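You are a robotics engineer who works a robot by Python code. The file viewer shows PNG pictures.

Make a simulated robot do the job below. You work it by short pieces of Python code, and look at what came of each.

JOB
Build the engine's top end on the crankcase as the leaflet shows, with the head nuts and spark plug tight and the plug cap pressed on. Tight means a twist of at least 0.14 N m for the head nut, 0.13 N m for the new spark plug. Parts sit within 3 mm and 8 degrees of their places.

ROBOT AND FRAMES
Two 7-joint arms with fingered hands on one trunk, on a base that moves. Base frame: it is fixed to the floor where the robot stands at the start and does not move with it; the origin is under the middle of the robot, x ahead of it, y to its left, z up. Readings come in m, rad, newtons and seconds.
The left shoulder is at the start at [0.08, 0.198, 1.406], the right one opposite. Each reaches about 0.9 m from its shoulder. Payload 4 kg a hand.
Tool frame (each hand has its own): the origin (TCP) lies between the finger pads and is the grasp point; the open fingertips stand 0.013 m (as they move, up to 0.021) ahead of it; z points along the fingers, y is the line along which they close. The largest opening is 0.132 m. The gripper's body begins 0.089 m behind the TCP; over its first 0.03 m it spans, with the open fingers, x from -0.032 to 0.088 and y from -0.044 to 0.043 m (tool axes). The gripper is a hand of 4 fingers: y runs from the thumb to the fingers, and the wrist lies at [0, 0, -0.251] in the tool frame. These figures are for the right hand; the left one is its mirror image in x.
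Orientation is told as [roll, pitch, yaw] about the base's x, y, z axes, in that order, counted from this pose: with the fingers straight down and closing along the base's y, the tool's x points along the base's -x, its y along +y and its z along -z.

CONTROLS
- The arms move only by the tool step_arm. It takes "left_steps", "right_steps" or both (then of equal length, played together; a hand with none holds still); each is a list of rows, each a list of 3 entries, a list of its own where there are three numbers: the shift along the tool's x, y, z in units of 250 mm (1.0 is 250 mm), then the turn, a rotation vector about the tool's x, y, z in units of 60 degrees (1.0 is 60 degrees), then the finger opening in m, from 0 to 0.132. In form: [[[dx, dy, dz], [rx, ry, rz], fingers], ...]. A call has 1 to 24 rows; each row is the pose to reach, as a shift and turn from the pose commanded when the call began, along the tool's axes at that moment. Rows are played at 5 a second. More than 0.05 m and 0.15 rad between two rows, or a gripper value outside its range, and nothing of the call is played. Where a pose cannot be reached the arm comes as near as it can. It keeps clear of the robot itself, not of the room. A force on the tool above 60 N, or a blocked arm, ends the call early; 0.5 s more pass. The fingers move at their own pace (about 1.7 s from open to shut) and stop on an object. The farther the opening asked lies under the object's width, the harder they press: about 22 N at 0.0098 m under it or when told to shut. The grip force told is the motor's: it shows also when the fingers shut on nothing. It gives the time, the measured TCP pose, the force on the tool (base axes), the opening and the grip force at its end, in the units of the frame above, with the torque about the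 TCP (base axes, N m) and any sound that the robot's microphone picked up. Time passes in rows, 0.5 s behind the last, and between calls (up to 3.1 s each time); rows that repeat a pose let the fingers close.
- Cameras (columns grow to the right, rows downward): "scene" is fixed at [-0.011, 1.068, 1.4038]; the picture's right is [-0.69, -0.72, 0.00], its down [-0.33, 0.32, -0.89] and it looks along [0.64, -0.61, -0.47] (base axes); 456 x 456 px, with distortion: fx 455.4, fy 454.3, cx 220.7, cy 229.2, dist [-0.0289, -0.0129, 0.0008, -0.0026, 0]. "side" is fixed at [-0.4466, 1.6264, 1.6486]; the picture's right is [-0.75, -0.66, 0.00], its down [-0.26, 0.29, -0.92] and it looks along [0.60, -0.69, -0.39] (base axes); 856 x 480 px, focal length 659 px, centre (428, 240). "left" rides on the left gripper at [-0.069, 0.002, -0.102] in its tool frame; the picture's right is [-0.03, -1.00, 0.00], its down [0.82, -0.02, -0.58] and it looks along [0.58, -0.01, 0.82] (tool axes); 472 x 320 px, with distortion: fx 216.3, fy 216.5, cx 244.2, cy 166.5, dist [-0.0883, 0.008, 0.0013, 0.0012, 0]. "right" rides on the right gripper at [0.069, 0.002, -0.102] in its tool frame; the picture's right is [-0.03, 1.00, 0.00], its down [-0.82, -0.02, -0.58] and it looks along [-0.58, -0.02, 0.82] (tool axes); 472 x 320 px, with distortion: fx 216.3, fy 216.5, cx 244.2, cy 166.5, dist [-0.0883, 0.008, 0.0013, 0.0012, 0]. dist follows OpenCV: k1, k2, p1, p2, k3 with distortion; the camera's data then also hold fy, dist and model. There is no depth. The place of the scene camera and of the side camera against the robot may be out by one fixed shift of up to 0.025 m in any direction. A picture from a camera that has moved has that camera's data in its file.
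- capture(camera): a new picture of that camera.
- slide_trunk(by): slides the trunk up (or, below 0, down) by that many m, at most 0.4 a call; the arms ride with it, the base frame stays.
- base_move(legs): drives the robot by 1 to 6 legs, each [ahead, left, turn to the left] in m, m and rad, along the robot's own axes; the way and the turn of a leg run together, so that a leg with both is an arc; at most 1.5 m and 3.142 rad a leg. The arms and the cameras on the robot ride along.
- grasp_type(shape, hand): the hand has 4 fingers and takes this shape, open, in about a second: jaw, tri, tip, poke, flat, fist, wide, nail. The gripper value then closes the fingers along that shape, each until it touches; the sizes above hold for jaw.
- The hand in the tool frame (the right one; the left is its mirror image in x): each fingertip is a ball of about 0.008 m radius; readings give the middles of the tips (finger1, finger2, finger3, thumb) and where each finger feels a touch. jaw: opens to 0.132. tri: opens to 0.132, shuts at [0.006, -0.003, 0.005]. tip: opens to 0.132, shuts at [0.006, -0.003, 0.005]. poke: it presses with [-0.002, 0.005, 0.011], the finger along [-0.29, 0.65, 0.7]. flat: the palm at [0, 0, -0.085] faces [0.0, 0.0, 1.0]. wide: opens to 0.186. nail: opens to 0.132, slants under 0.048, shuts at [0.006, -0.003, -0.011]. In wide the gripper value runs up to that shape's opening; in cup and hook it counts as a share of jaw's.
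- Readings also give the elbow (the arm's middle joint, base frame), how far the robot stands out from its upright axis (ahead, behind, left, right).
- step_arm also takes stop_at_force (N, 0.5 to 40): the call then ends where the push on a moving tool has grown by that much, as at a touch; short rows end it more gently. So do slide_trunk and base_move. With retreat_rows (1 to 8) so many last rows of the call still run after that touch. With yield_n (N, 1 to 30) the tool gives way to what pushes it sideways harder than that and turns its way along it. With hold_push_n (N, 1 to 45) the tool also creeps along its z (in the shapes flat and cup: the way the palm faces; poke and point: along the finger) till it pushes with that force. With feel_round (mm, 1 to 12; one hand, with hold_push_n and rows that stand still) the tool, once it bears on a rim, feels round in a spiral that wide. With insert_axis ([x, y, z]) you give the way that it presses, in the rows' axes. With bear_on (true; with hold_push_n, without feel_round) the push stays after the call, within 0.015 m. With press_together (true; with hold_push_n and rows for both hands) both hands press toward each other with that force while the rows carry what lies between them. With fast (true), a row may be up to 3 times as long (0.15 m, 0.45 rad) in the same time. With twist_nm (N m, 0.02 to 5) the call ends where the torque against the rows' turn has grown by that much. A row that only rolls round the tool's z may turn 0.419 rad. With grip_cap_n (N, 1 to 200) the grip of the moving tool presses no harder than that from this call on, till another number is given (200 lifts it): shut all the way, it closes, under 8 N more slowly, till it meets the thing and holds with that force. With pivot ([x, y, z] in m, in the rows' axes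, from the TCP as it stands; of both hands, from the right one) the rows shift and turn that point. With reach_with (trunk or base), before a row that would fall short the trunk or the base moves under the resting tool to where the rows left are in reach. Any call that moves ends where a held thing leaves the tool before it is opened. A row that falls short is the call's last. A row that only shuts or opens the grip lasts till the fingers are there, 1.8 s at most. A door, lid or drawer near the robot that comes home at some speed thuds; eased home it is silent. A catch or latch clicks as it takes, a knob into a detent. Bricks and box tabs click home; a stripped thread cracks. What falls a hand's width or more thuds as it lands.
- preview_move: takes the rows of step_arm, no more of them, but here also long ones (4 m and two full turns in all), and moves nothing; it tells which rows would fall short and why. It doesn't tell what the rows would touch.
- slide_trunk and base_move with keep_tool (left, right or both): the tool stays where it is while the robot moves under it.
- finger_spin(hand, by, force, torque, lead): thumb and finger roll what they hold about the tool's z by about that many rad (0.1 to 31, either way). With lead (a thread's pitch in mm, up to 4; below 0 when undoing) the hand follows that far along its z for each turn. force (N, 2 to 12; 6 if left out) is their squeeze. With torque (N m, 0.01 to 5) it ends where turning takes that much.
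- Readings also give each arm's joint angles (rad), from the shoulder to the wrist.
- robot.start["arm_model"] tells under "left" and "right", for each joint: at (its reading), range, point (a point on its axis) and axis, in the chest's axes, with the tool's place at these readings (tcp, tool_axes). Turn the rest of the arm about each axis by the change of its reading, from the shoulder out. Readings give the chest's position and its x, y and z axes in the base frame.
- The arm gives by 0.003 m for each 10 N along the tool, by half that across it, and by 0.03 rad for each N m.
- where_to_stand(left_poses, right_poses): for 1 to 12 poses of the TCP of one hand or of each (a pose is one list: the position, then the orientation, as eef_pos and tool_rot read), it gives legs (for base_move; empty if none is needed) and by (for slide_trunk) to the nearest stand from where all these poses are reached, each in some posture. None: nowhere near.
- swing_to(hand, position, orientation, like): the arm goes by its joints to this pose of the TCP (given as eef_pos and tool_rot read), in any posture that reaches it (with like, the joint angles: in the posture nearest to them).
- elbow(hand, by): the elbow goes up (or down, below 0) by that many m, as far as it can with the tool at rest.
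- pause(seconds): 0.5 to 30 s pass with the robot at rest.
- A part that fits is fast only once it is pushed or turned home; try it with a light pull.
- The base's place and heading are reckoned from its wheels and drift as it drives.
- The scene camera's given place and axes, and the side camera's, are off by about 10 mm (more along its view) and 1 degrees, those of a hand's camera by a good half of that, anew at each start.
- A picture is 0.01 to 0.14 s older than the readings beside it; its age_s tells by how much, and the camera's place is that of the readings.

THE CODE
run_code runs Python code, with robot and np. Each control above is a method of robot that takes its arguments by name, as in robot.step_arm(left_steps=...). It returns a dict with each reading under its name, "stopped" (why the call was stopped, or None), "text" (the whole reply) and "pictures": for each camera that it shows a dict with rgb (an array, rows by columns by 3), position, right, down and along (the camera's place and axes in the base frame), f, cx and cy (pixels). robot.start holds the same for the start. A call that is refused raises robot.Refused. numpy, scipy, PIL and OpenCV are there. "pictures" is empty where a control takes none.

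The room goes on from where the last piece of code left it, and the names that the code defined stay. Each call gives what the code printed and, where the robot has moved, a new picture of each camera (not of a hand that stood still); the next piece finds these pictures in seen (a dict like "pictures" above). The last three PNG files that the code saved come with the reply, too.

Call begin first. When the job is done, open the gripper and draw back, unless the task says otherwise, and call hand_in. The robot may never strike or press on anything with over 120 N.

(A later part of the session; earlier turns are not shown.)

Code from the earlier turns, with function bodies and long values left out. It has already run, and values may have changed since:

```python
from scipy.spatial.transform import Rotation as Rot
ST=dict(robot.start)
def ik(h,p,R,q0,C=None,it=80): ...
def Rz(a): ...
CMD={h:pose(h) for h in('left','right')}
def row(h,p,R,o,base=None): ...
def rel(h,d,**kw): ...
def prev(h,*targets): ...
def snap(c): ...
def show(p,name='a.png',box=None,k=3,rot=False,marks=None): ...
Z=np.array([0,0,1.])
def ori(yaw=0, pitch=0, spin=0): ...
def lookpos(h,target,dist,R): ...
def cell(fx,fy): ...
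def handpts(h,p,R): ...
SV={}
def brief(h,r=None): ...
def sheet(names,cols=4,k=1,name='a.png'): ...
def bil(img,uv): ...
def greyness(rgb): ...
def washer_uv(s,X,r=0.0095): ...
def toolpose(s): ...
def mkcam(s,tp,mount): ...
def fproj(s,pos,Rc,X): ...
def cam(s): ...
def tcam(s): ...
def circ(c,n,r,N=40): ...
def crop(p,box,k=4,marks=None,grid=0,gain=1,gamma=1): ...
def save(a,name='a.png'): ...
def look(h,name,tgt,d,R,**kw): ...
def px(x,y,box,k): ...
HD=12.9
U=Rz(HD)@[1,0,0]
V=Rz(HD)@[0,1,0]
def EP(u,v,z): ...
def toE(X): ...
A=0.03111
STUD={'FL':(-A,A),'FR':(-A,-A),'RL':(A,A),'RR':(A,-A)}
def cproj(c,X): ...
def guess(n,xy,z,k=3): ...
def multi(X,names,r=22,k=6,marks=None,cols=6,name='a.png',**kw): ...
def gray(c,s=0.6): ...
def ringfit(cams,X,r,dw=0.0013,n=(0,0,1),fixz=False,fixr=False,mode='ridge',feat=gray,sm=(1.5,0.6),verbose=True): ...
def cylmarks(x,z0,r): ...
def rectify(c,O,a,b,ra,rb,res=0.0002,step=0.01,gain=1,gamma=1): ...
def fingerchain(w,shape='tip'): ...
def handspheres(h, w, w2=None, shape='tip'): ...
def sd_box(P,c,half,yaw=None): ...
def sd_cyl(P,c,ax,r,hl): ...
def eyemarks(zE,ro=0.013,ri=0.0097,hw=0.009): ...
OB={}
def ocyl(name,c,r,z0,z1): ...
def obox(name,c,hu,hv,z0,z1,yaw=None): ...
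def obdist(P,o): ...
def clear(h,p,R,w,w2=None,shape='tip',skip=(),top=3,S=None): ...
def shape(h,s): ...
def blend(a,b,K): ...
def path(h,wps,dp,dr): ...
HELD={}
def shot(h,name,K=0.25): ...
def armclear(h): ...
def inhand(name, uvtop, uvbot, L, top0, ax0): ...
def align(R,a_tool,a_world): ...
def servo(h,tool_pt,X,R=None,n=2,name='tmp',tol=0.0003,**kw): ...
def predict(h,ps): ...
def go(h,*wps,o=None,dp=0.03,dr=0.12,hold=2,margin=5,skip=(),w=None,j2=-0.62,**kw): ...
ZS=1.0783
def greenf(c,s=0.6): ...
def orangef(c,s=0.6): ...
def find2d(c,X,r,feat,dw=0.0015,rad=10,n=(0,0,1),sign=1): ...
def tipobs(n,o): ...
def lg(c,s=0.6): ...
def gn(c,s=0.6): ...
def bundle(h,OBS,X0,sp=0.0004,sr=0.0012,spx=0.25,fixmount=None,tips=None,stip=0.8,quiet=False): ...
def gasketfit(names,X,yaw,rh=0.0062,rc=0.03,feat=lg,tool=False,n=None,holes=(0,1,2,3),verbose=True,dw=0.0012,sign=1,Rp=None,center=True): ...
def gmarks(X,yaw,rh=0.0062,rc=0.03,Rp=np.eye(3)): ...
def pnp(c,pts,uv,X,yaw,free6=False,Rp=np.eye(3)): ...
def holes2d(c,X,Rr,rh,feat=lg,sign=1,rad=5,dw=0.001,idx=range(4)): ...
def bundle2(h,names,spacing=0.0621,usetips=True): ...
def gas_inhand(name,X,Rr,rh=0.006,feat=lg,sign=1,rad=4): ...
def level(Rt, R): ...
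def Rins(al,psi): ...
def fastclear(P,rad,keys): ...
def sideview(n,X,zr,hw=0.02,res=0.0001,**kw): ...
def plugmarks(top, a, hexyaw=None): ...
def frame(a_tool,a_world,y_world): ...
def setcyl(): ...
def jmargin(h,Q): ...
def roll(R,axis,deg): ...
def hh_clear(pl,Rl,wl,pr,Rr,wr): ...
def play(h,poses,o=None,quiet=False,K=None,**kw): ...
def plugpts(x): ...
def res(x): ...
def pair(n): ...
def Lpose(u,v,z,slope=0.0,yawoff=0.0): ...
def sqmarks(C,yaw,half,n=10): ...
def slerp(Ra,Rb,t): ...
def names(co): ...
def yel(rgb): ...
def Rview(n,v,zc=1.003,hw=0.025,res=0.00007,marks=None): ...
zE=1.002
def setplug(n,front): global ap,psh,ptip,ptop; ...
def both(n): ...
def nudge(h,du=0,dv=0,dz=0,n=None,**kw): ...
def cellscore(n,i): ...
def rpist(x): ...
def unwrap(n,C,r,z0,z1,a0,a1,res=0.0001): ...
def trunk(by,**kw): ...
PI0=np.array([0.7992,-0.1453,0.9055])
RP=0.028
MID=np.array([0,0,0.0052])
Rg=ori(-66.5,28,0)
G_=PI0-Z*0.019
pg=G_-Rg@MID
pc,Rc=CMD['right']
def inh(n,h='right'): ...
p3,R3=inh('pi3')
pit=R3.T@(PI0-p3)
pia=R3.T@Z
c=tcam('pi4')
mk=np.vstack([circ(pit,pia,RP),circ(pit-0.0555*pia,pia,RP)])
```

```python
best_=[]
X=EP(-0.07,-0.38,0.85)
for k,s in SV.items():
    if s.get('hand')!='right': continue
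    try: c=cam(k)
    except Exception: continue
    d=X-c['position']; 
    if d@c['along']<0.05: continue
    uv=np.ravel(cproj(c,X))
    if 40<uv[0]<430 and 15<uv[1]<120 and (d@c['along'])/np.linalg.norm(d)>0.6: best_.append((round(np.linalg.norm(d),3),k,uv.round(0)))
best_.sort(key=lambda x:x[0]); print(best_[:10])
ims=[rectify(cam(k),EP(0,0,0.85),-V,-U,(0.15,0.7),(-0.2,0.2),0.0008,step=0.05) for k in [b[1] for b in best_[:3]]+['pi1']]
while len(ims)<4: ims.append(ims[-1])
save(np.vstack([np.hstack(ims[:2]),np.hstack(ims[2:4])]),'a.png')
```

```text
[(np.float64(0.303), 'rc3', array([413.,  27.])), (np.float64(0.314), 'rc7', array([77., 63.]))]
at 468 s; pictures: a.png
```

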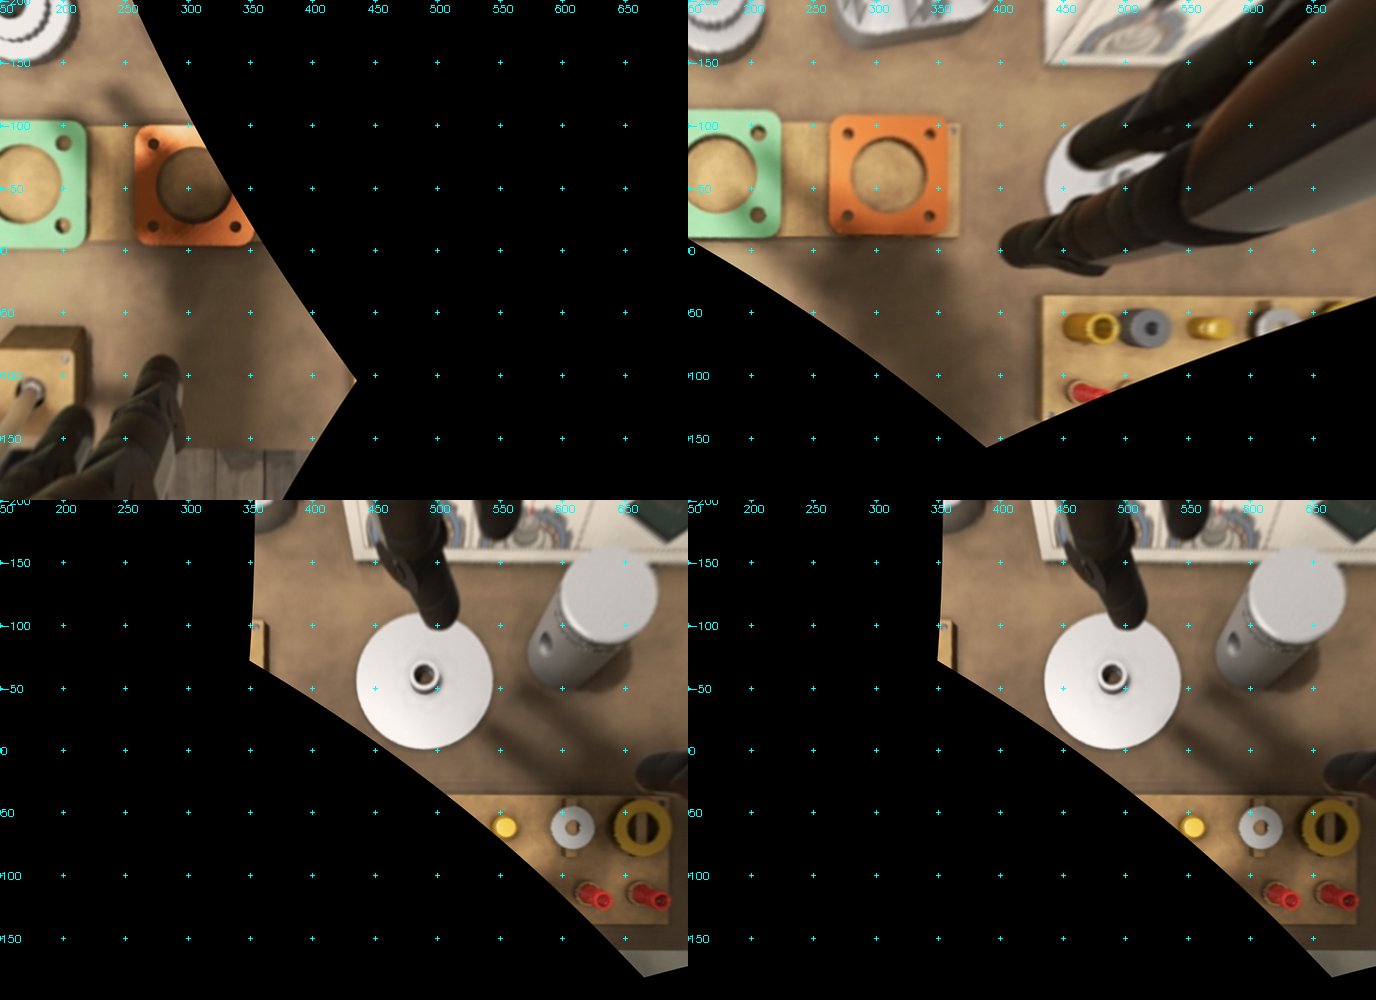

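```python
obox('cboard',EP(-0.088,-0.56,0),0.053,0.13,0.85,0.89,HD)
OB.pop('piston')
HELD['right']=np.array([np.r_[pit-s*pia,0.028] for s in (0.0275,)]+[np.r_[pit-s*pia+0.02*(np.cos(t)*np.cross(pia,[0,1,0])+np.sin(t)*np.array([0,1,0])),0.008] for s in (0.008,0.0475) for t in np.arange(8)*np.pi/4])
r=trunk(0.15)
SP=EP(-0.05,-0.355,0.85)
for yaw in (-90,-66,-40,-20,0,30):
    R=ori(yaw,30,0); p=SP+Z*0.0365-R@MID
    Q,e=predict('right',path('right',[(p+Z*0.13,R),(p,R)],0.03,0.12)); print(yaw,Q[-1].round(2),round(jmargin('right',Q),2),Q[:,1].min().round(2),round(e,4),clear('right',p,R,0.07))
    R=ori(yaw,0,0); p=SP+Z*0.046-R@MID; q,e=ik('right',p,R,Q[-1]); print('   vertical',q.round(2),round(e,4),clear('right',p,R,0.07)[0])
```

```text
None [0.033, 0.3227, 1.4025] [0.556, 0.7848, 1.1526] [0.7988, -0.1434, 1.0659] [(313, 'FL'), (330, 'n3')] [(245, 'wrench'), (248, 'cl5')]
-90 [0.1  0.14 0.38 1.18 1.97 1.98 2.33] 0.44 0.05 0.0001 [(11.8, 'wrench'), (12.6, 'orange'), (17.1, 'gboard')]
   vertical [0.36 0.23 0.44 1.1  2.36 2.2  1.97] 0.0001 (26.9, 'orange')
-66 [ 0.14 -0.05  0.44  1.36  2.17  1.74  2.01] 0.54 -0.11 0.0001 [(-14.7, 'wrench'), (19.7, 'table'), (21.3, 'orange')]
   vertical [0.36 0.21 0.5  1.05 2.37 2.18 1.57] 0.0 (25.5, 'orange')
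-40 [ 0.26 -0.18  0.47  1.48  2.48  1.53  1.55] 0.38 -0.23 0.0001 [(17.4, 'wrench'), (19.7, 'table'), (24.6, 'cboard')]
   vertical [0.36 0.19 0.54 1.01 2.38 2.17 1.12] 0.0 (23.1, 'cboard')
-20 [ 0.38 -0.22  0.49  1.49  2.75  1.47  1.09] 0.12 -0.26 0.0002 [(19.7, 'table'), (21.8, 'cboard'), (34.8, 'orange')]
   vertical [0.37 0.18 0.57 0.99 2.39 2.16 0.78] 0.0001 (21.1, 'cboard')
0 [ 0.47  0.11 -0.07  1.82  2.83  1.7   0.58] 0.03 -0.23 0.0156 [(17.7, 'cboard'), (19.7, 'table'), (45.4, 'orange')]
   vertical [ 0.37  0.46 -0.05  1.42  2.3   2.3   0.34] 0.0 (24.5, 'cboard')
30 [ 0.58  0.25 -0.03  1.68  2.83  2.08 -0.18] 0.03 -0.08 0.0373 [(11.3, 'cboard'), (19.7, 'table'), (41.9, 'gboard')]
   vertical [ 0.37  0.45 -0.04  1.41  2.3   2.3  -0.19] 0.0002 (21.4, 'cboard')
at 470 s; pictures: scene, right, left, side
```

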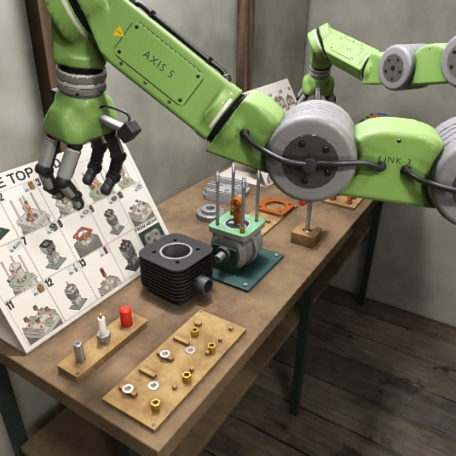

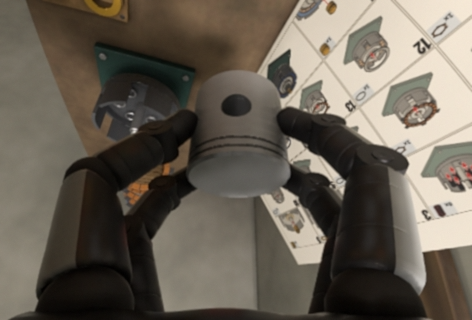

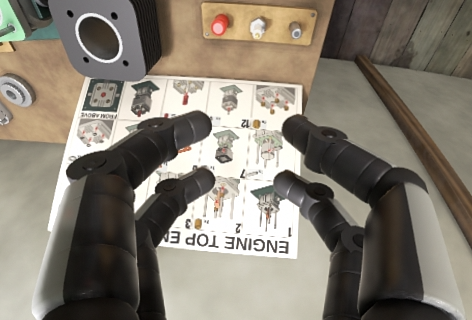

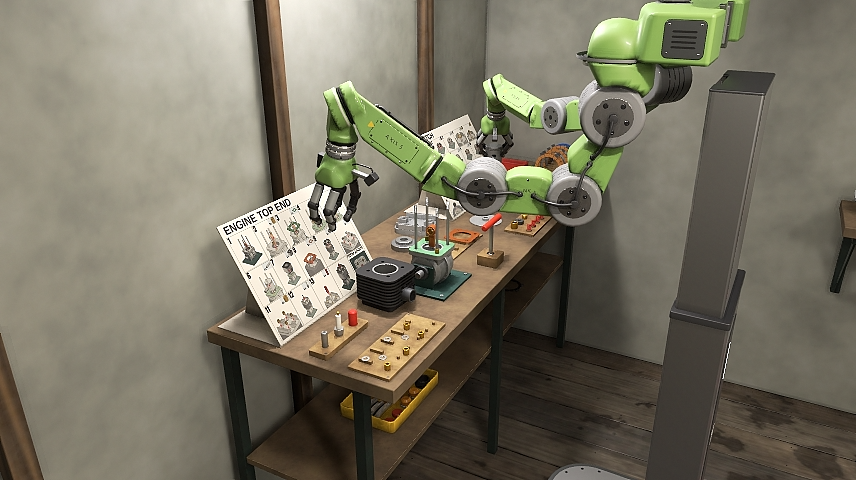

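```python
R=ori(-32,28.5,0); pbot=pit-0.0555*pia
p=SP-R@pbot
r=go('right',(p+Z*0.14,R),(p+Z*0.012,R),margin=8)
shot('right','pi5')
r=nudge('right',dz=-0.018,n=9,stop_at_force=2.5)
shot('right','pi6')
c=tcam('pi6'); mk=np.vstack([circ(pit,pia,RP),circ(pit-0.0555*pia,pia,RP)])
save(crop(SV['pi6'],(140,60,340,240),k=5,marks=cproj(c,mk)),'a.png')
p_,R_=inh('pi6'); print(p_+R_@pbot)
```

```text
pred q [ 0.31 -0.2   0.51  1.5   2.57  1.57  1.33] err 0.0001
R t=474.7 p=[0.6144 0.0653 0.9037] rpy=[ -0.3 -28.4 -19.1] F=[0.14, 0.08, -1.72] M=[-0.01, 0.0, 0.0] w=0.0431 g=11.5 dcmd=[-2.8 -0.1  0.3] q=[ 0.31 -0.2   0.49  1.52  2.56  1.58  1.32] cz=1.4033 | right_touch: [[0.0158, 0.0246, 0.0067], [-0.0159, 0.0256, 0.0038], [-0.0155, -0.0245, 0.0039], [0.016, -0.024, 0.0055]] | stops so far: 2
R t=476.8 p=[0.6145 0.0638 0.8906] rpy=[ -0.3 -28.3 -19.1] F=[-0.1, -0.4, 0.9] M=[0.06, 0.06, -0.01] w=0.0434 g=11.6 dcmd=[-0.5 -2.   5. ] q=[ 0.31 -0.18  0.46  1.5   2.58  1.54  1.34] cz=1.4032 STOP: stopped in row 8 (right hand): the force on the tool changed by as much as was asked; the commanded pose now lies on the row's line, as far along as the tool got | right_touch: [[0.0155, 0.024, 0.0061], [-0.016, 0.0246, 0.0042], [-0.0161, -0.0243, 0.0029], [0.0159, -0.024, 0.0063]] | stops so far: 2
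[0.6173 0.0633 0.8498]
at 477 s; pictures: scene, right, side, a.png
```

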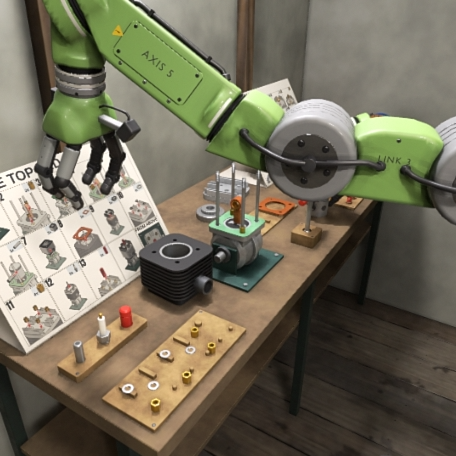

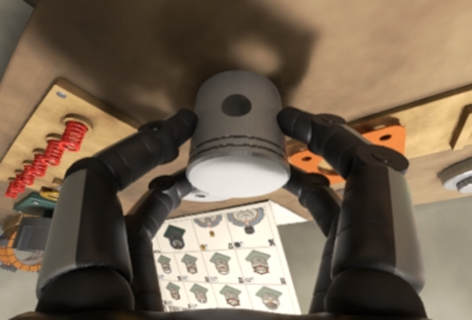

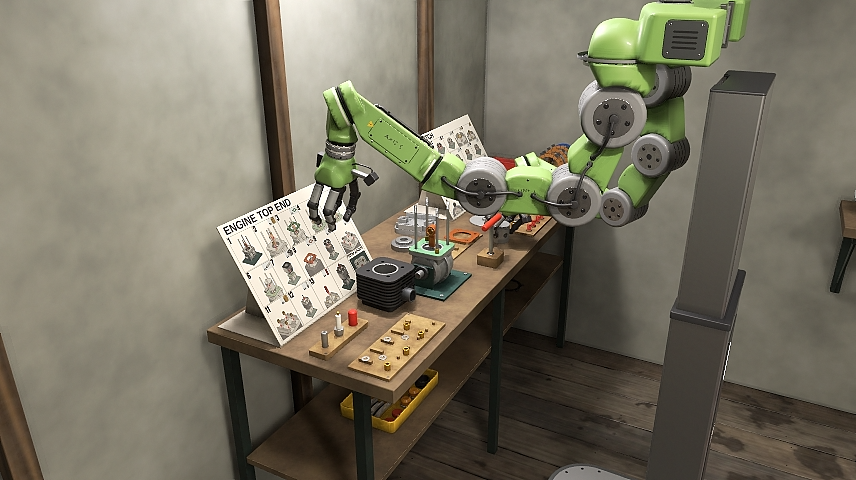

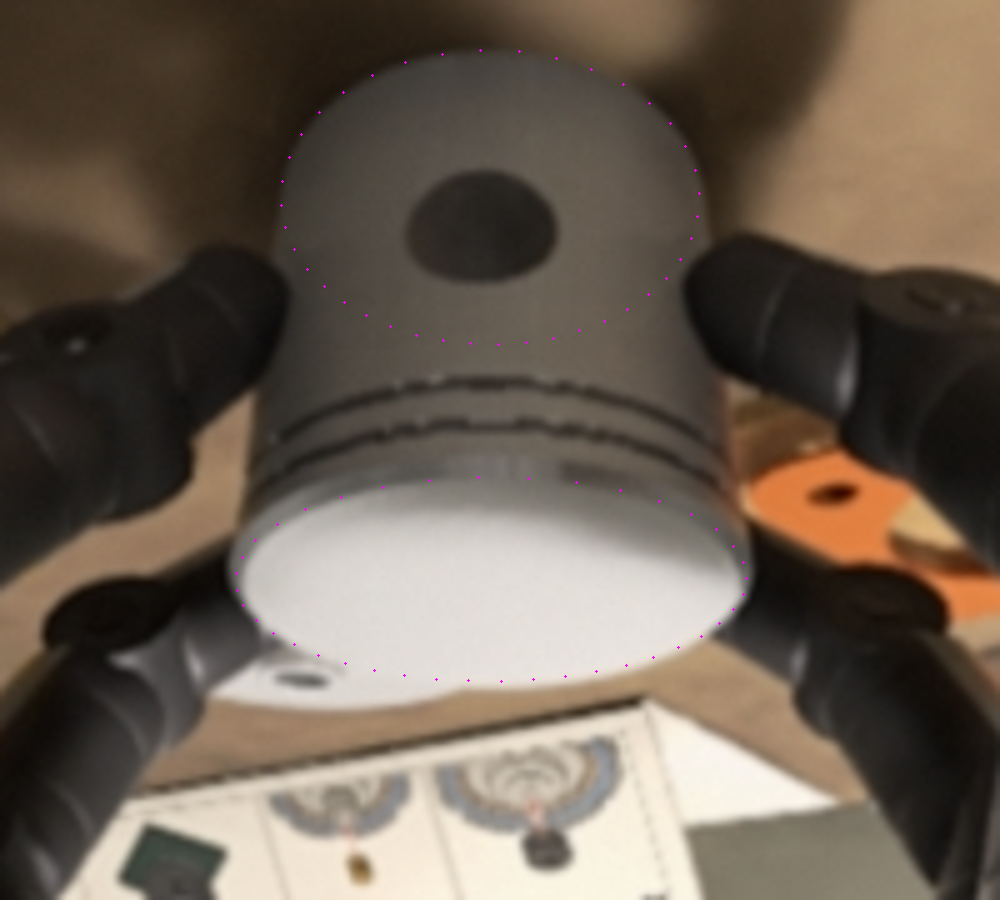

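```python
pc,Rc=CMD['right']
r=play('right',[(pc,Rc)]*4,o=0.07); HELD['right']=None
shot('right','pi7')
PI1=p_+R_@pit; PI1[2]=0.9055; ocyl('piston',PI1,RP,0.85,0.9055)
Rv=ori(-32,0,0)
r=go('right',(PI1+Z*0.02-Rv@MID,Rv),dp=0.015,dr=0.08,margin=4)
shot('right','pi8')
def pistfit(ns,C):
    x=ringfit(ns,C-Z*0.0,0.0268,mode='brightin',dw=0.001,fixz=False); return x
x_=pistfit(['pi7','pi8'],PI1)
c=cam('pi8'); mk=np.vstack([circ(PI1,Z,RP),circ(PI1*[1,1,0]+Z*0.85,Z,RP)])
e=np.ravel(cproj(c,PI1-Z*0.02)).astype(int)
save(crop(SV['pi8'],(e[0]-70,e[1]-70,e[0]+70,e[1]+70),k=6,marks=cproj(c,mk)),'a.png')
save(np.hstack([unwrap(n,PI1,RP,0.848,0.908,110,190) for n in ('pi7','pi8')]),'b.png'); print(PI1)
```

```text
R t=478.8 p=[0.615  0.0643 0.8919] rpy=[ -0.2 -28.4 -19. ] F=[-0.02, -0.3, -0.11] M=[-0.02, 0.01, -0.01] w=0.0686 g=0.0 dcmd=[0.3 0.  0.7] q=[ 0.31 -0.19  0.47  1.5   2.58  1.54  1.34] cz=1.4033 | stops so far: 2
R t=480.9 p=[0.6176 0.0646 0.9313] rpy=[ -0.1  -0.4 -19.1] F=[-0.04, -0.03, -0.14] M=[0.05, -0.01, -0.02] w=0.0691 g=0.0 dcmd=[0.5 0.9 0.6] q=[0.37 0.16 0.62 1.05 2.31 2.28 0.9 ] cz=1.4033 | stops so far: 2
[0.6141 0.0647 0.9066 0.0268] [34. 20.]
[0.6171 0.0637 0.9055]
at 481 s; pictures: scene, right, side, a.png, b.png
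```

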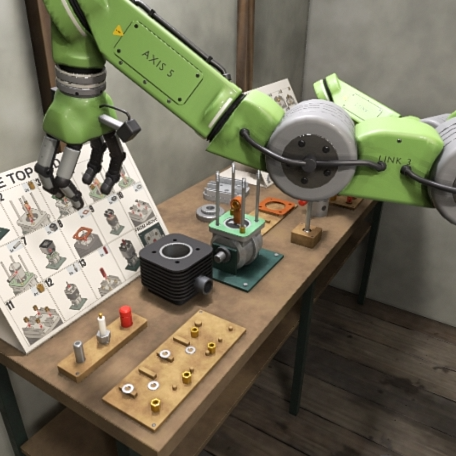

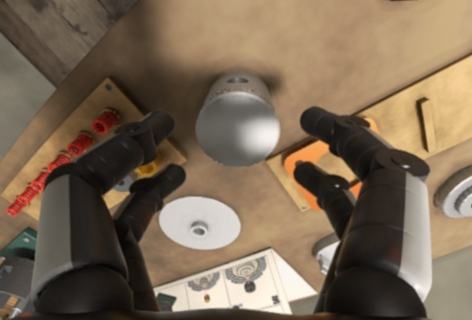

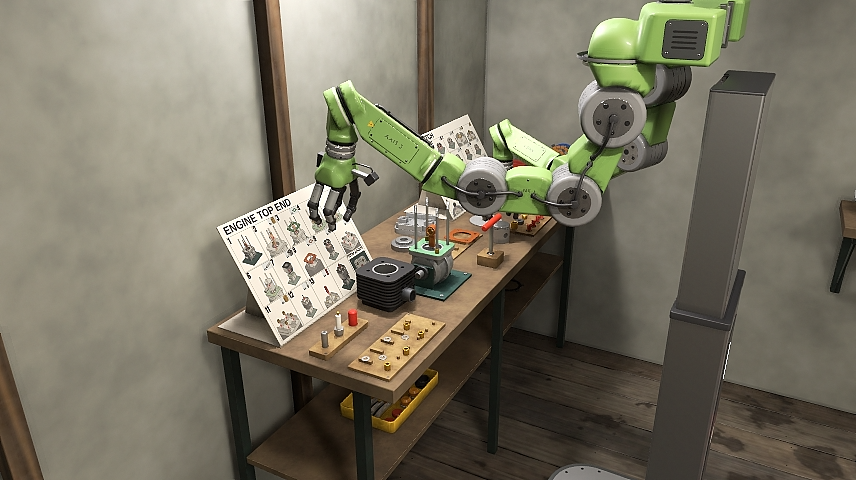

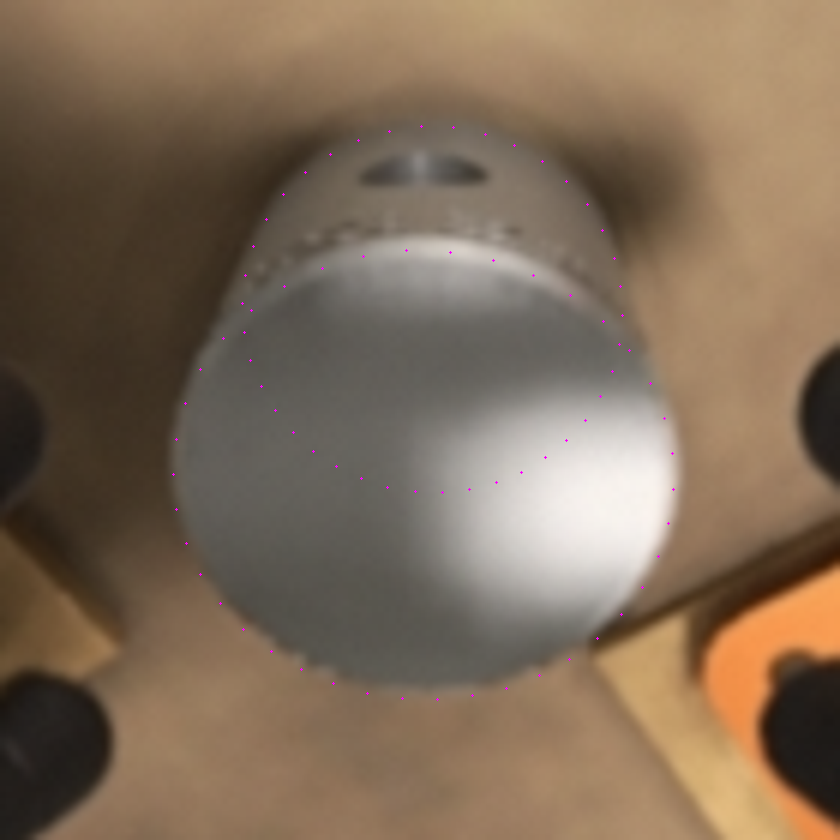

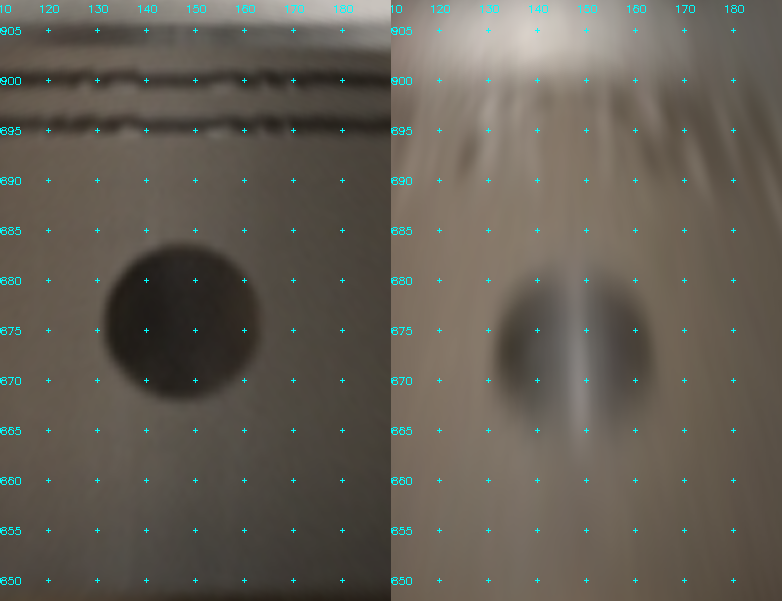

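```python
d148=Rz(HD+147.6)@np.array([1.,0,0])
PI1=PI1+0.0013*d148; PI1[2]=0.906; ocyl('piston',PI1,RP,0.85,0.906)
Rv=ori(-32.4,0,0); G_=PI1-Z*0.013
r=go('right',(G_-Rv@MID,Rv),dp=0.012,margin=3)
servo('right',MID,G_,Rv,n=3,name='pi9')
pc,Rc=CMD['right']
r=play('right',[(pc,Rc)]*2,o=0.054,quiet=True)
r=play('right',[(pc,Rc)]*6,o=0.034,grip_cap_n=16)
shot('right','pi10')
p_,R_=inh('pi10'); pit=R_.T@(PI1-p_); pia=R_.T@Z; print(pit,pia)
r=play('right',[(pc+Z*s,Rc) for s in (0.003,0.008,0.02,0.04,0.06,0.06,0.06)])
shot('right','pi11'); OB.pop('piston')
def pmarks(pit,pia,hd): return np.vstack([circ(pit-0.0012*pia,pia,RP),circ(pit-0.056*pia,pia,RP),circ(pit-0.029*pia+0.027*hd,hd,0.00775,16)])
phd=R_.T@d148
c=tcam('pi11'); save(np.hstack([crop(SV[n],(170,70,310,230),k=5,marks=cproj(c,pmarks(pit,pia,phd))) for n in('pi9','pi11')]),'a.png')
```

```text
R t=481.9 p=[0.6154 0.0612 0.8983] rpy=[ -0.1   0.2 -19.3] F=[0.04, -0.08, -0.19] M=[0.0, -0.01, 0.01] w=0.0691 g=0.1 dcmd=[-0.5 -3.   0.1] q=[0.38 0.18 0.53 1.03 2.39 2.17 0.97] cz=1.4033 | stops so far: 2
servo err est [-0.1 -0.1  0.1] meas [-0.3 -0.3  0.2] F [-0.3, 0.5, 1.0]
R t=485.8 p=[0.6161 0.0633 0.897 ] rpy=[  0.1   0.2 -19.3] F=[-0.11, 0.07, 0.05] M=[0.0, -0.03, -0.03] w=0.0409 g=14.7 dcmd=[ 0.3 -0.7 -1.3] q=[0.37 0.18 0.53 1.03 2.39 2.17 0.98] cz=1.4026 | right_touch: [[0.0162, 0.0231, 0.005], [-0.0162, 0.0236, 0.0054], [-0.016, -0.0241, 0.0055], [0.0165, -0.0224, 0.0055]] | stops so far: 2
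[-0.0002  0.     -0.0077] [ 0.0011  0.0008 -1.    ]
R t=487.5 p=[0.6174 0.0628 0.9586] rpy=[  0.1   0.2 -19.6] F=[-0.67, -0.08, -1.35] M=[0.01, 0.0, 0.01] w=0.0409 g=15.3 dcmd=[ 1.6 -1.2  0.3] q=[0.37 0.15 0.7  1.04 2.23 2.41 0.82] cz=1.4025 | right_touch: [[0.0164, 0.0227, 0.0049], [-0.0158, 0.0243, 0.0049], [-0.016, -0.0237, 0.0049], [0.0167, -0.022, 0.0055]] | stops so far: 2
at 488 s; pictures: scene, right, side, a.png
```

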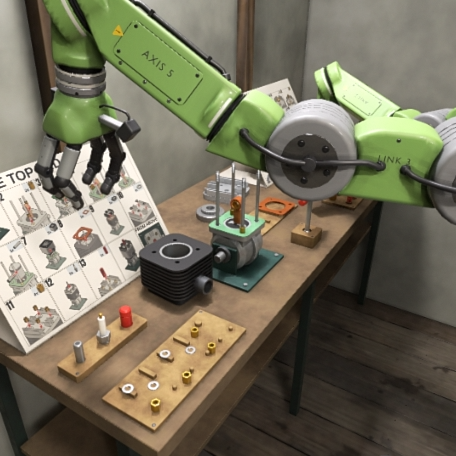

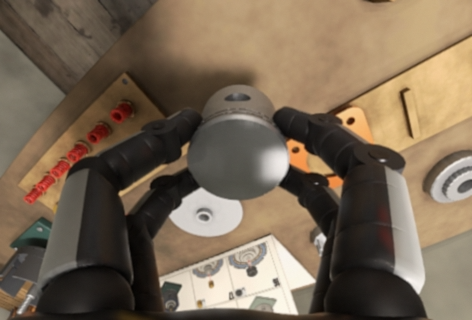

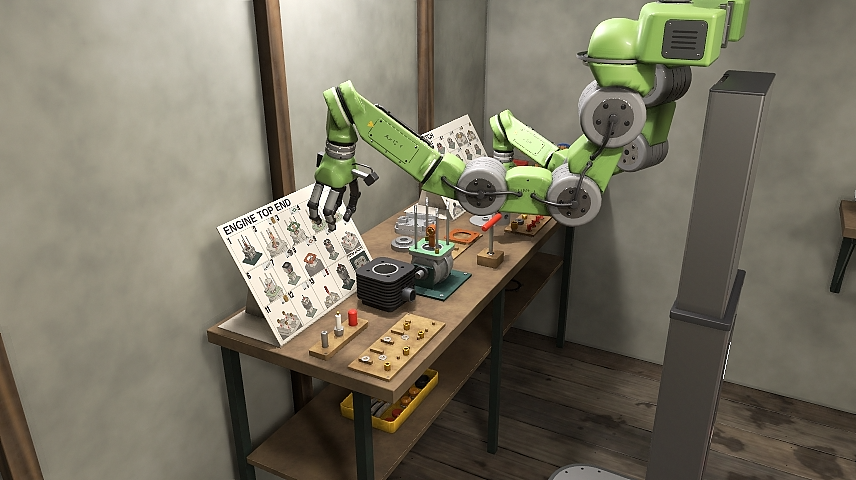

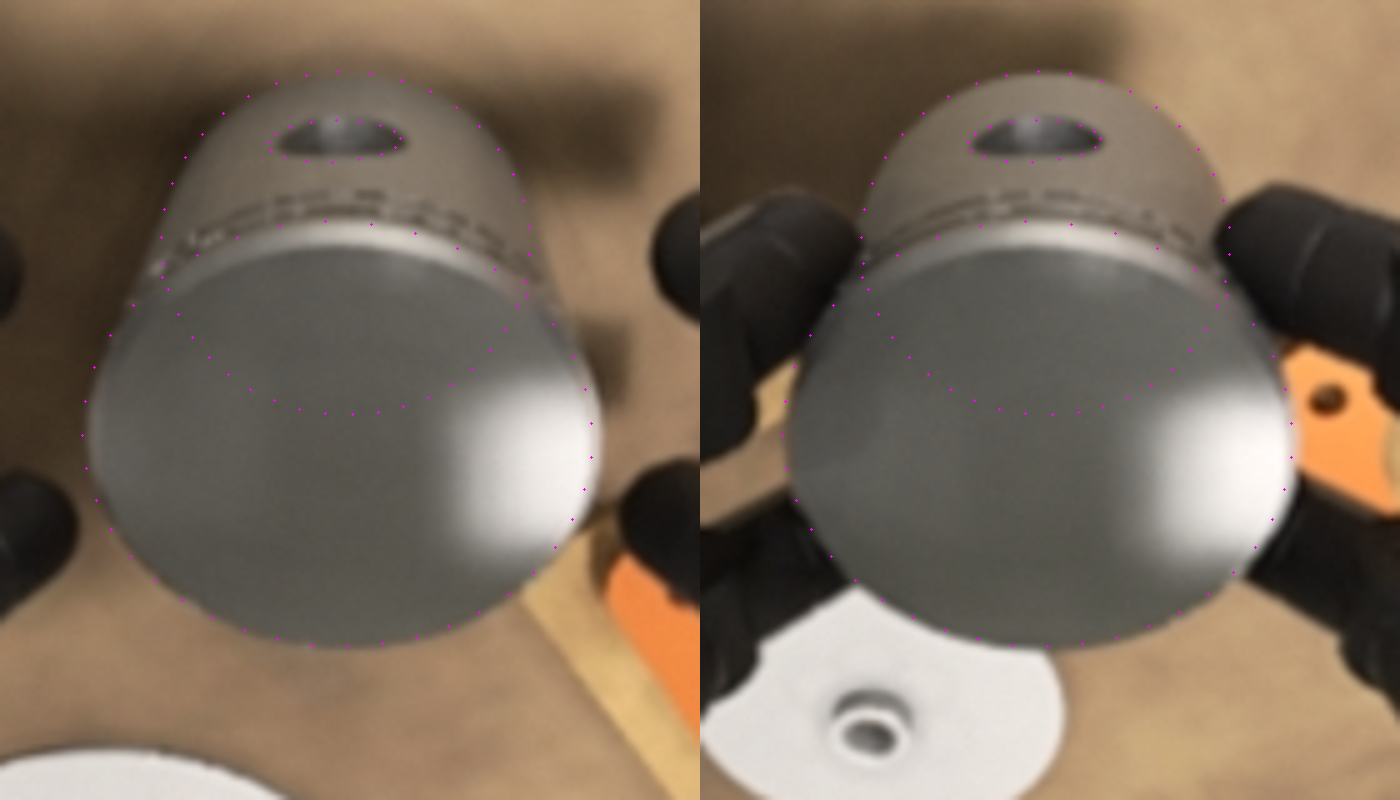

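```python
pit=pit+np.array([0,0.0005,0]); phd=Rot.from_rotvec(np.radians(-1.2)*np.array([0,0,1.])).as_matrix()@phd; print(phd)
e1=np.cross(pia,[0,1,0]); 
HELD['right']=np.array([np.r_[pit-0.028*pia,0.028]]+[np.r_[pit-s*pia+0.02*(np.cos(t)*e1+np.sin(t)*np.array([0,1,0])),0.008] for s in (0.008,0.048) for t in np.arange(8)*np.pi/4])
def Bm(a,x): x=x-a*(x@a); x=x/np.linalg.norm(x); return np.stack([x,np.cross(a,x),a],1)
Rpe=Bm(Z,-V)@Bm(pia,phd).T
phole=pit-0.029*pia
def Ppose(u,v,zh): return EP(u,v,zh)-Rpe@phole,Rpe
pc,Rc=CMD['right']
wps=[(pc+Z*0.1+U*0.03,Rc),(EP(0,-0.2,1.15),slerp(Rc,Rpe,0.6)),Ppose(0,0,1.125)]
Q,e=predict('right',path('right',wps,0.03,0.12)); print(Q[::4].round(2),Q[-1].round(2),e)
r=go('right',*wps,margin=8)
servo('right',phole,EP(0,0,1.115),Rpe,n=3,name='pp0')
c=cam('pp0')
mk=np.vstack([circ(np.r_[STUD[k][:2],ZS],Z,0.0032,12) for k in STUD]+[eyemarks(zE)])
save(crop(SV['pp0'],(130,20,350,220),k=5,marks=cproj(c,mk)),'a.png')
```

```text
[ 0.9998 -0.0178  0.0011]
[[ 0.36  0.17  0.76  1.    2.16  2.49  0.77]
 [ 0.32  0.23  1.01  0.77  1.98  2.72  0.51]
 [ 0.2   0.19  1.25  0.59  1.95  2.75  0.14]
 [ 0.09  0.21  1.42  0.4   1.96  2.74 -0.2 ]
 [-0.07  0.25  1.49  0.27  1.99  2.7  -0.45]
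 [-0.27  0.33  1.42  0.23  2.05  2.63 -0.61]] [-0.36  0.41  1.34  0.21  2.09  2.58 -0.69] 6.750980526220352e-06
  pred q [-0.36  0.41  1.34  0.21  2.09  2.58 -0.69] err 0.0
R t=494.2 p=[0.5898 0.4241 1.1467] rpy=[ -0.2   0.2 102. ] F=[0.33, 0.11, -1.6] M=[-0.01, -0.02, -0.01] w=0.0406 g=14.1 dcmd=[-0.2  2.4  0.4] q=[-0.37  0.36  1.3   0.31  2.09  2.57 -0.69] cz=1.4207 | right_touch: [[0.0159, 0.0217, 0.0046], [-0.0157, 0.0244, 0.0053], [-0.0156, -0.0234, 0.0044], [0.0156, -0.0223, 0.0051]] | stops so far: 2
servo err est [ 0.1  0.7 -0.4] meas [ 0.2  1.4 -0.8] F [-0.1, 1.3, -1.4]
at 497 s; pictures: scene, right, side, a.png
```

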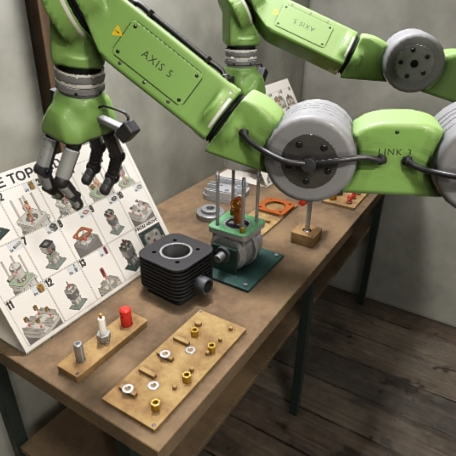

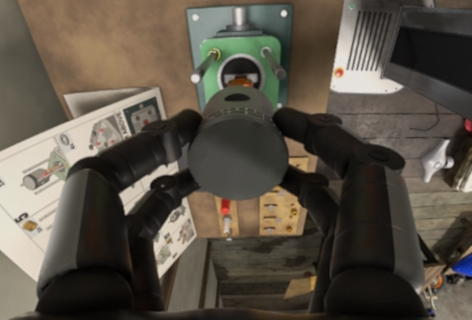

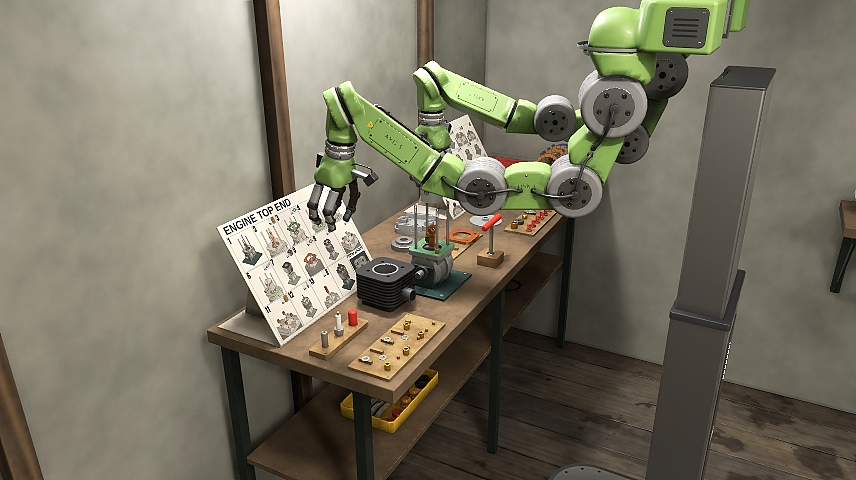

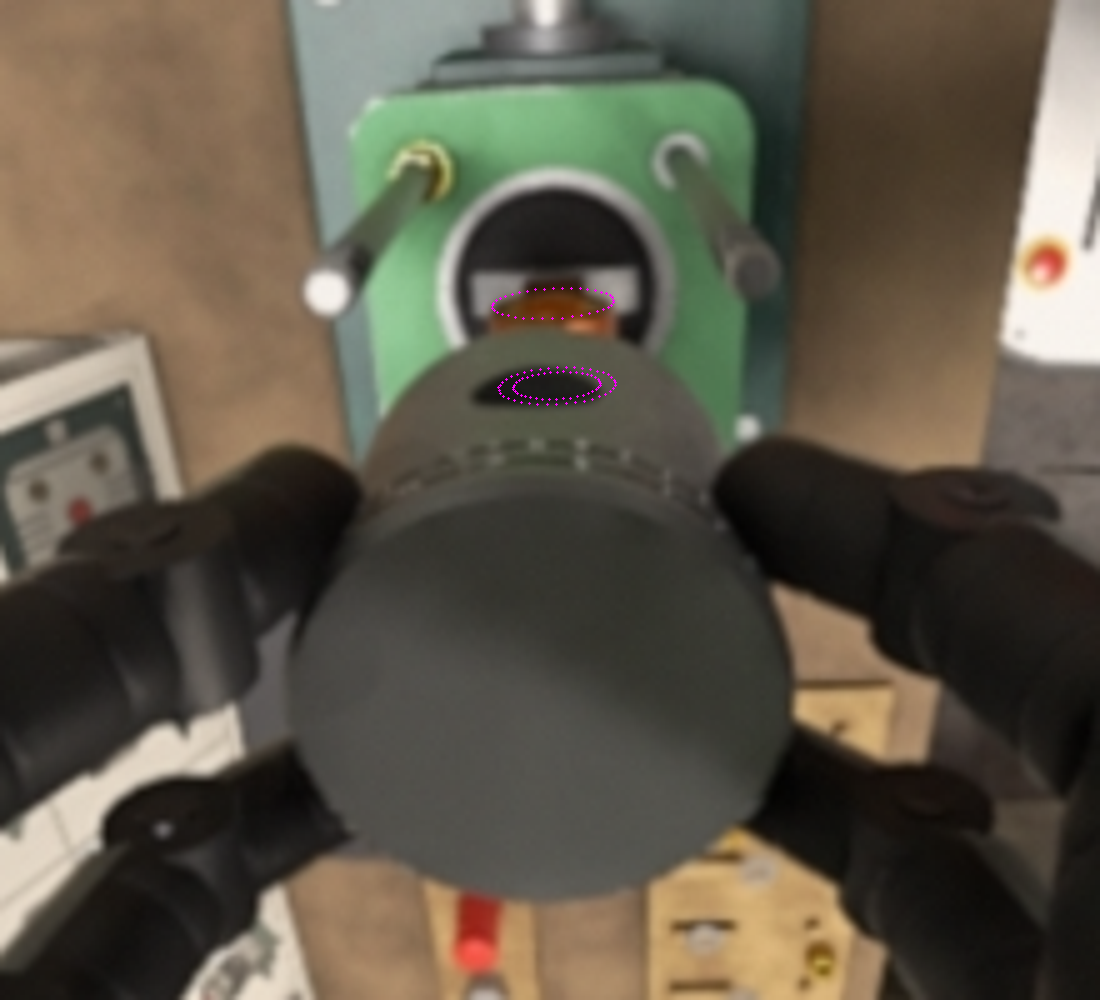

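```python
print(STUD,ZS)
ST4={k:EP(su*A,sv*A,ZS) for k,(su,sv) in dict(FL=(-1,1),FR=(-1,-1),RL=(1,1),RR=(1,-1)).items()}
r=go('right',Ppose(0,0,1.078),dp=0.012,margin=1,stop_at_force=4)
servo('right',phole,EP(0,0,1.076),Rpe,n=3,name='pp1')
c=cam('pp1')
mk=np.vstack([circ(ST4[k],Z,0.0032,12) for k in ST4]+[circ(ST4[k]*[1,1,0]+Z*0.9695,Z,0.0062,12) for k in ('RR',)])
save(crop(SV['pp1'],(140,10,340,210),k=6,marks=cproj(c,mk),gamma=0.7),'a.png')
print(ST['right_fingertips'])
```

```text
{'FL': (-0.03111, 0.03111), 'FR': (-0.03111, -0.03111), 'RL': (0.03111, 0.03111), 'RR': (0.03111, -0.03111)} 1.0783
R t=499.0 p=[0.5891 0.4213 1.0996] rpy=[ -0.1   0.3 101.9] F=[0.02, 0.4, -1.25] M=[0.03, 0.01, 0.0] w=0.0406 g=14.6 dcmd=[-0.9 -0.4  0.3] q=[-0.36  0.3   1.19  0.43  2.17  2.47 -0.61] cz=1.4207 | right_touch: [[0.0161, 0.022, 0.005], [-0.0165, 0.0236, 0.0053], [-0.0166, -0.0239, 0.0058], [0.0161, -0.0222, 0.0057]] | stops so far: 2
servo err est [-0.3  0.2  0. ] meas [-0.7  0.3  0. ] F [0.6, -0.9, -1.7]
[[0.0188, 0.0273, 0.0053], [-0.0178, 0.0275, 0.0051], [-0.0178, -0.0287, 0.0055], [0.0191, -0.0265, 0.003]]
at 501 s; pictures: scene, right, side, a.png
```

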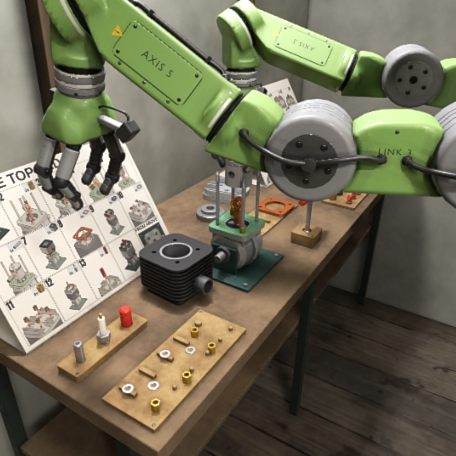

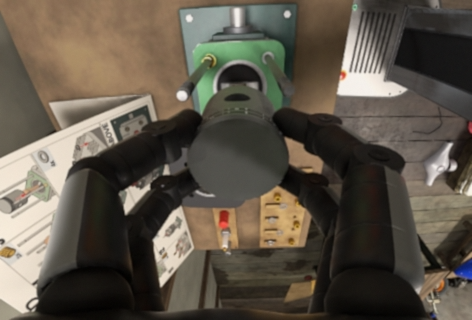

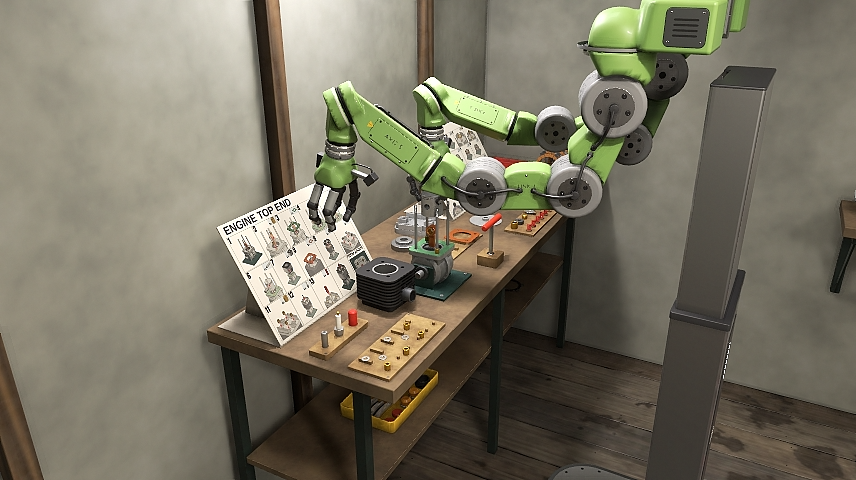

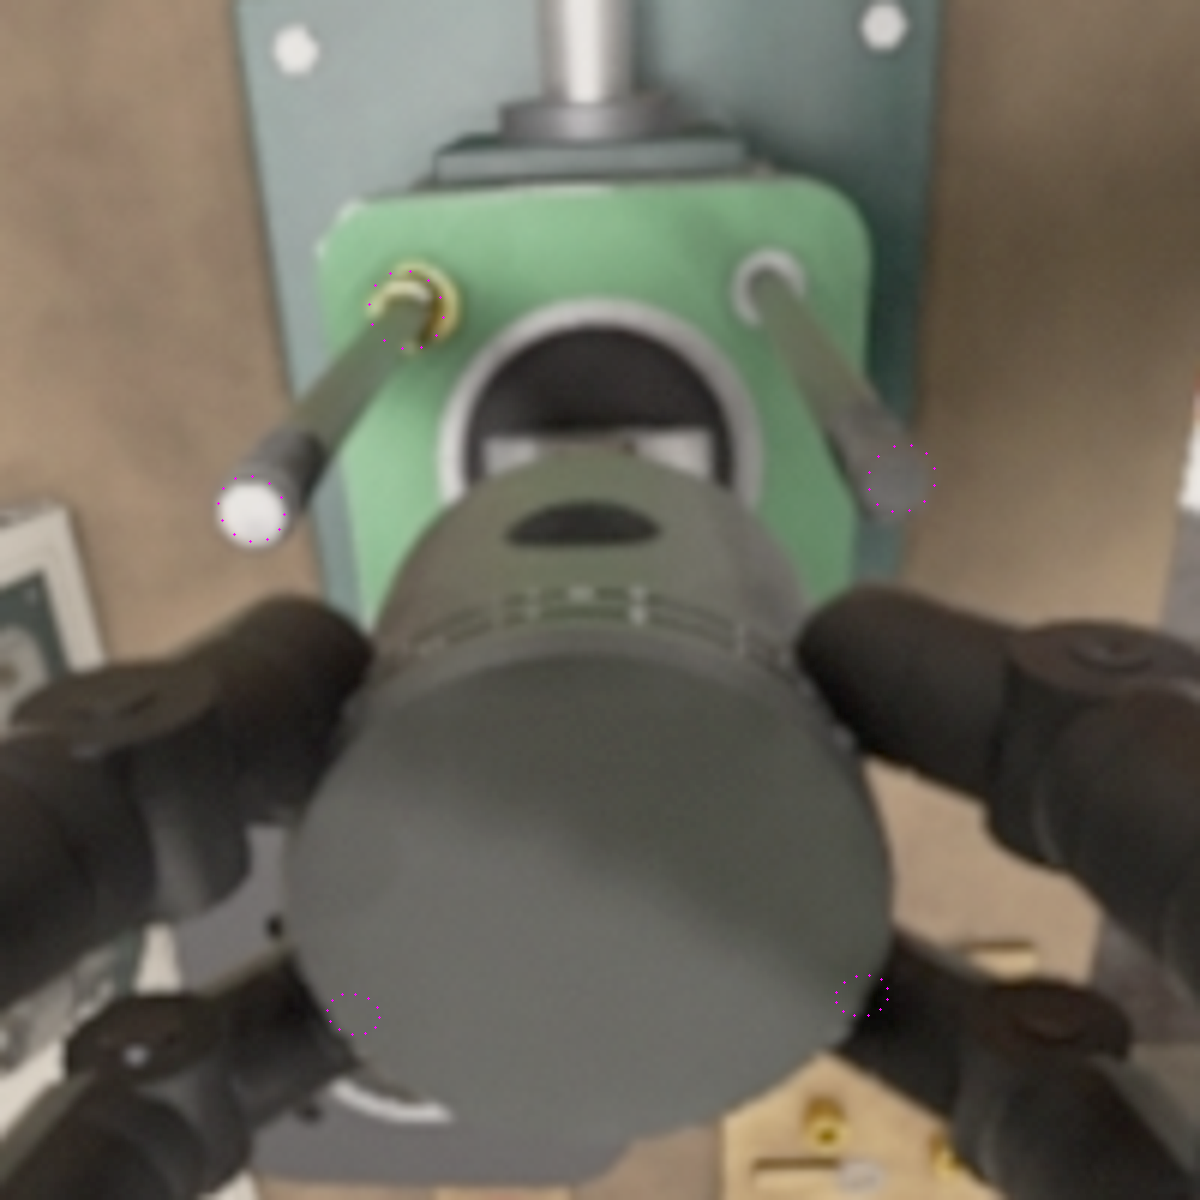

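```python
r=nudge('right',dz=-0.03,dv=0.0003,n=15,stop_at_force=3,K=0.3)
shot('right','pp2'); p_,R_=inh('pp2'); print(toE(p_+R_@phole))
c=cam('pp2')
mk=np.vstack([circ(ST4[k],Z,0.0032,12) for k in ST4]+[circ(ST4[k]*[1,1,0]+Z*0.9695,Z,0.0062,12) for k in ('RR',)])
save(crop(SV['pp2'],(140,10,340,210),k=5,marks=cproj(c,mk),gamma=0.7),'a.png')
```

```text
R t=504.7 p=[0.5893 0.4214 1.0665] rpy=[  0.3   0.  101.9] F=[-0.08, 0.71, -1.54] M=[-0.05, -0.02, 0.03] w=0.0406 g=13.9 dcmd=[-0.4 -0.7 -0.8] q=[-0.36  0.28  1.11  0.49  2.24  2.4  -0.56] cz=1.4207 | right_touch: [[0.0165, 0.0222, 0.0055], [-0.016, 0.0242, 0.0051], [-0.0163, -0.0245, 0.0048], [0.0164, -0.0217, 0.0052]] | stops so far: 2
[-0.0002  0.0003  1.0457]
at 505 s; pictures: scene, right, side, a.png
```

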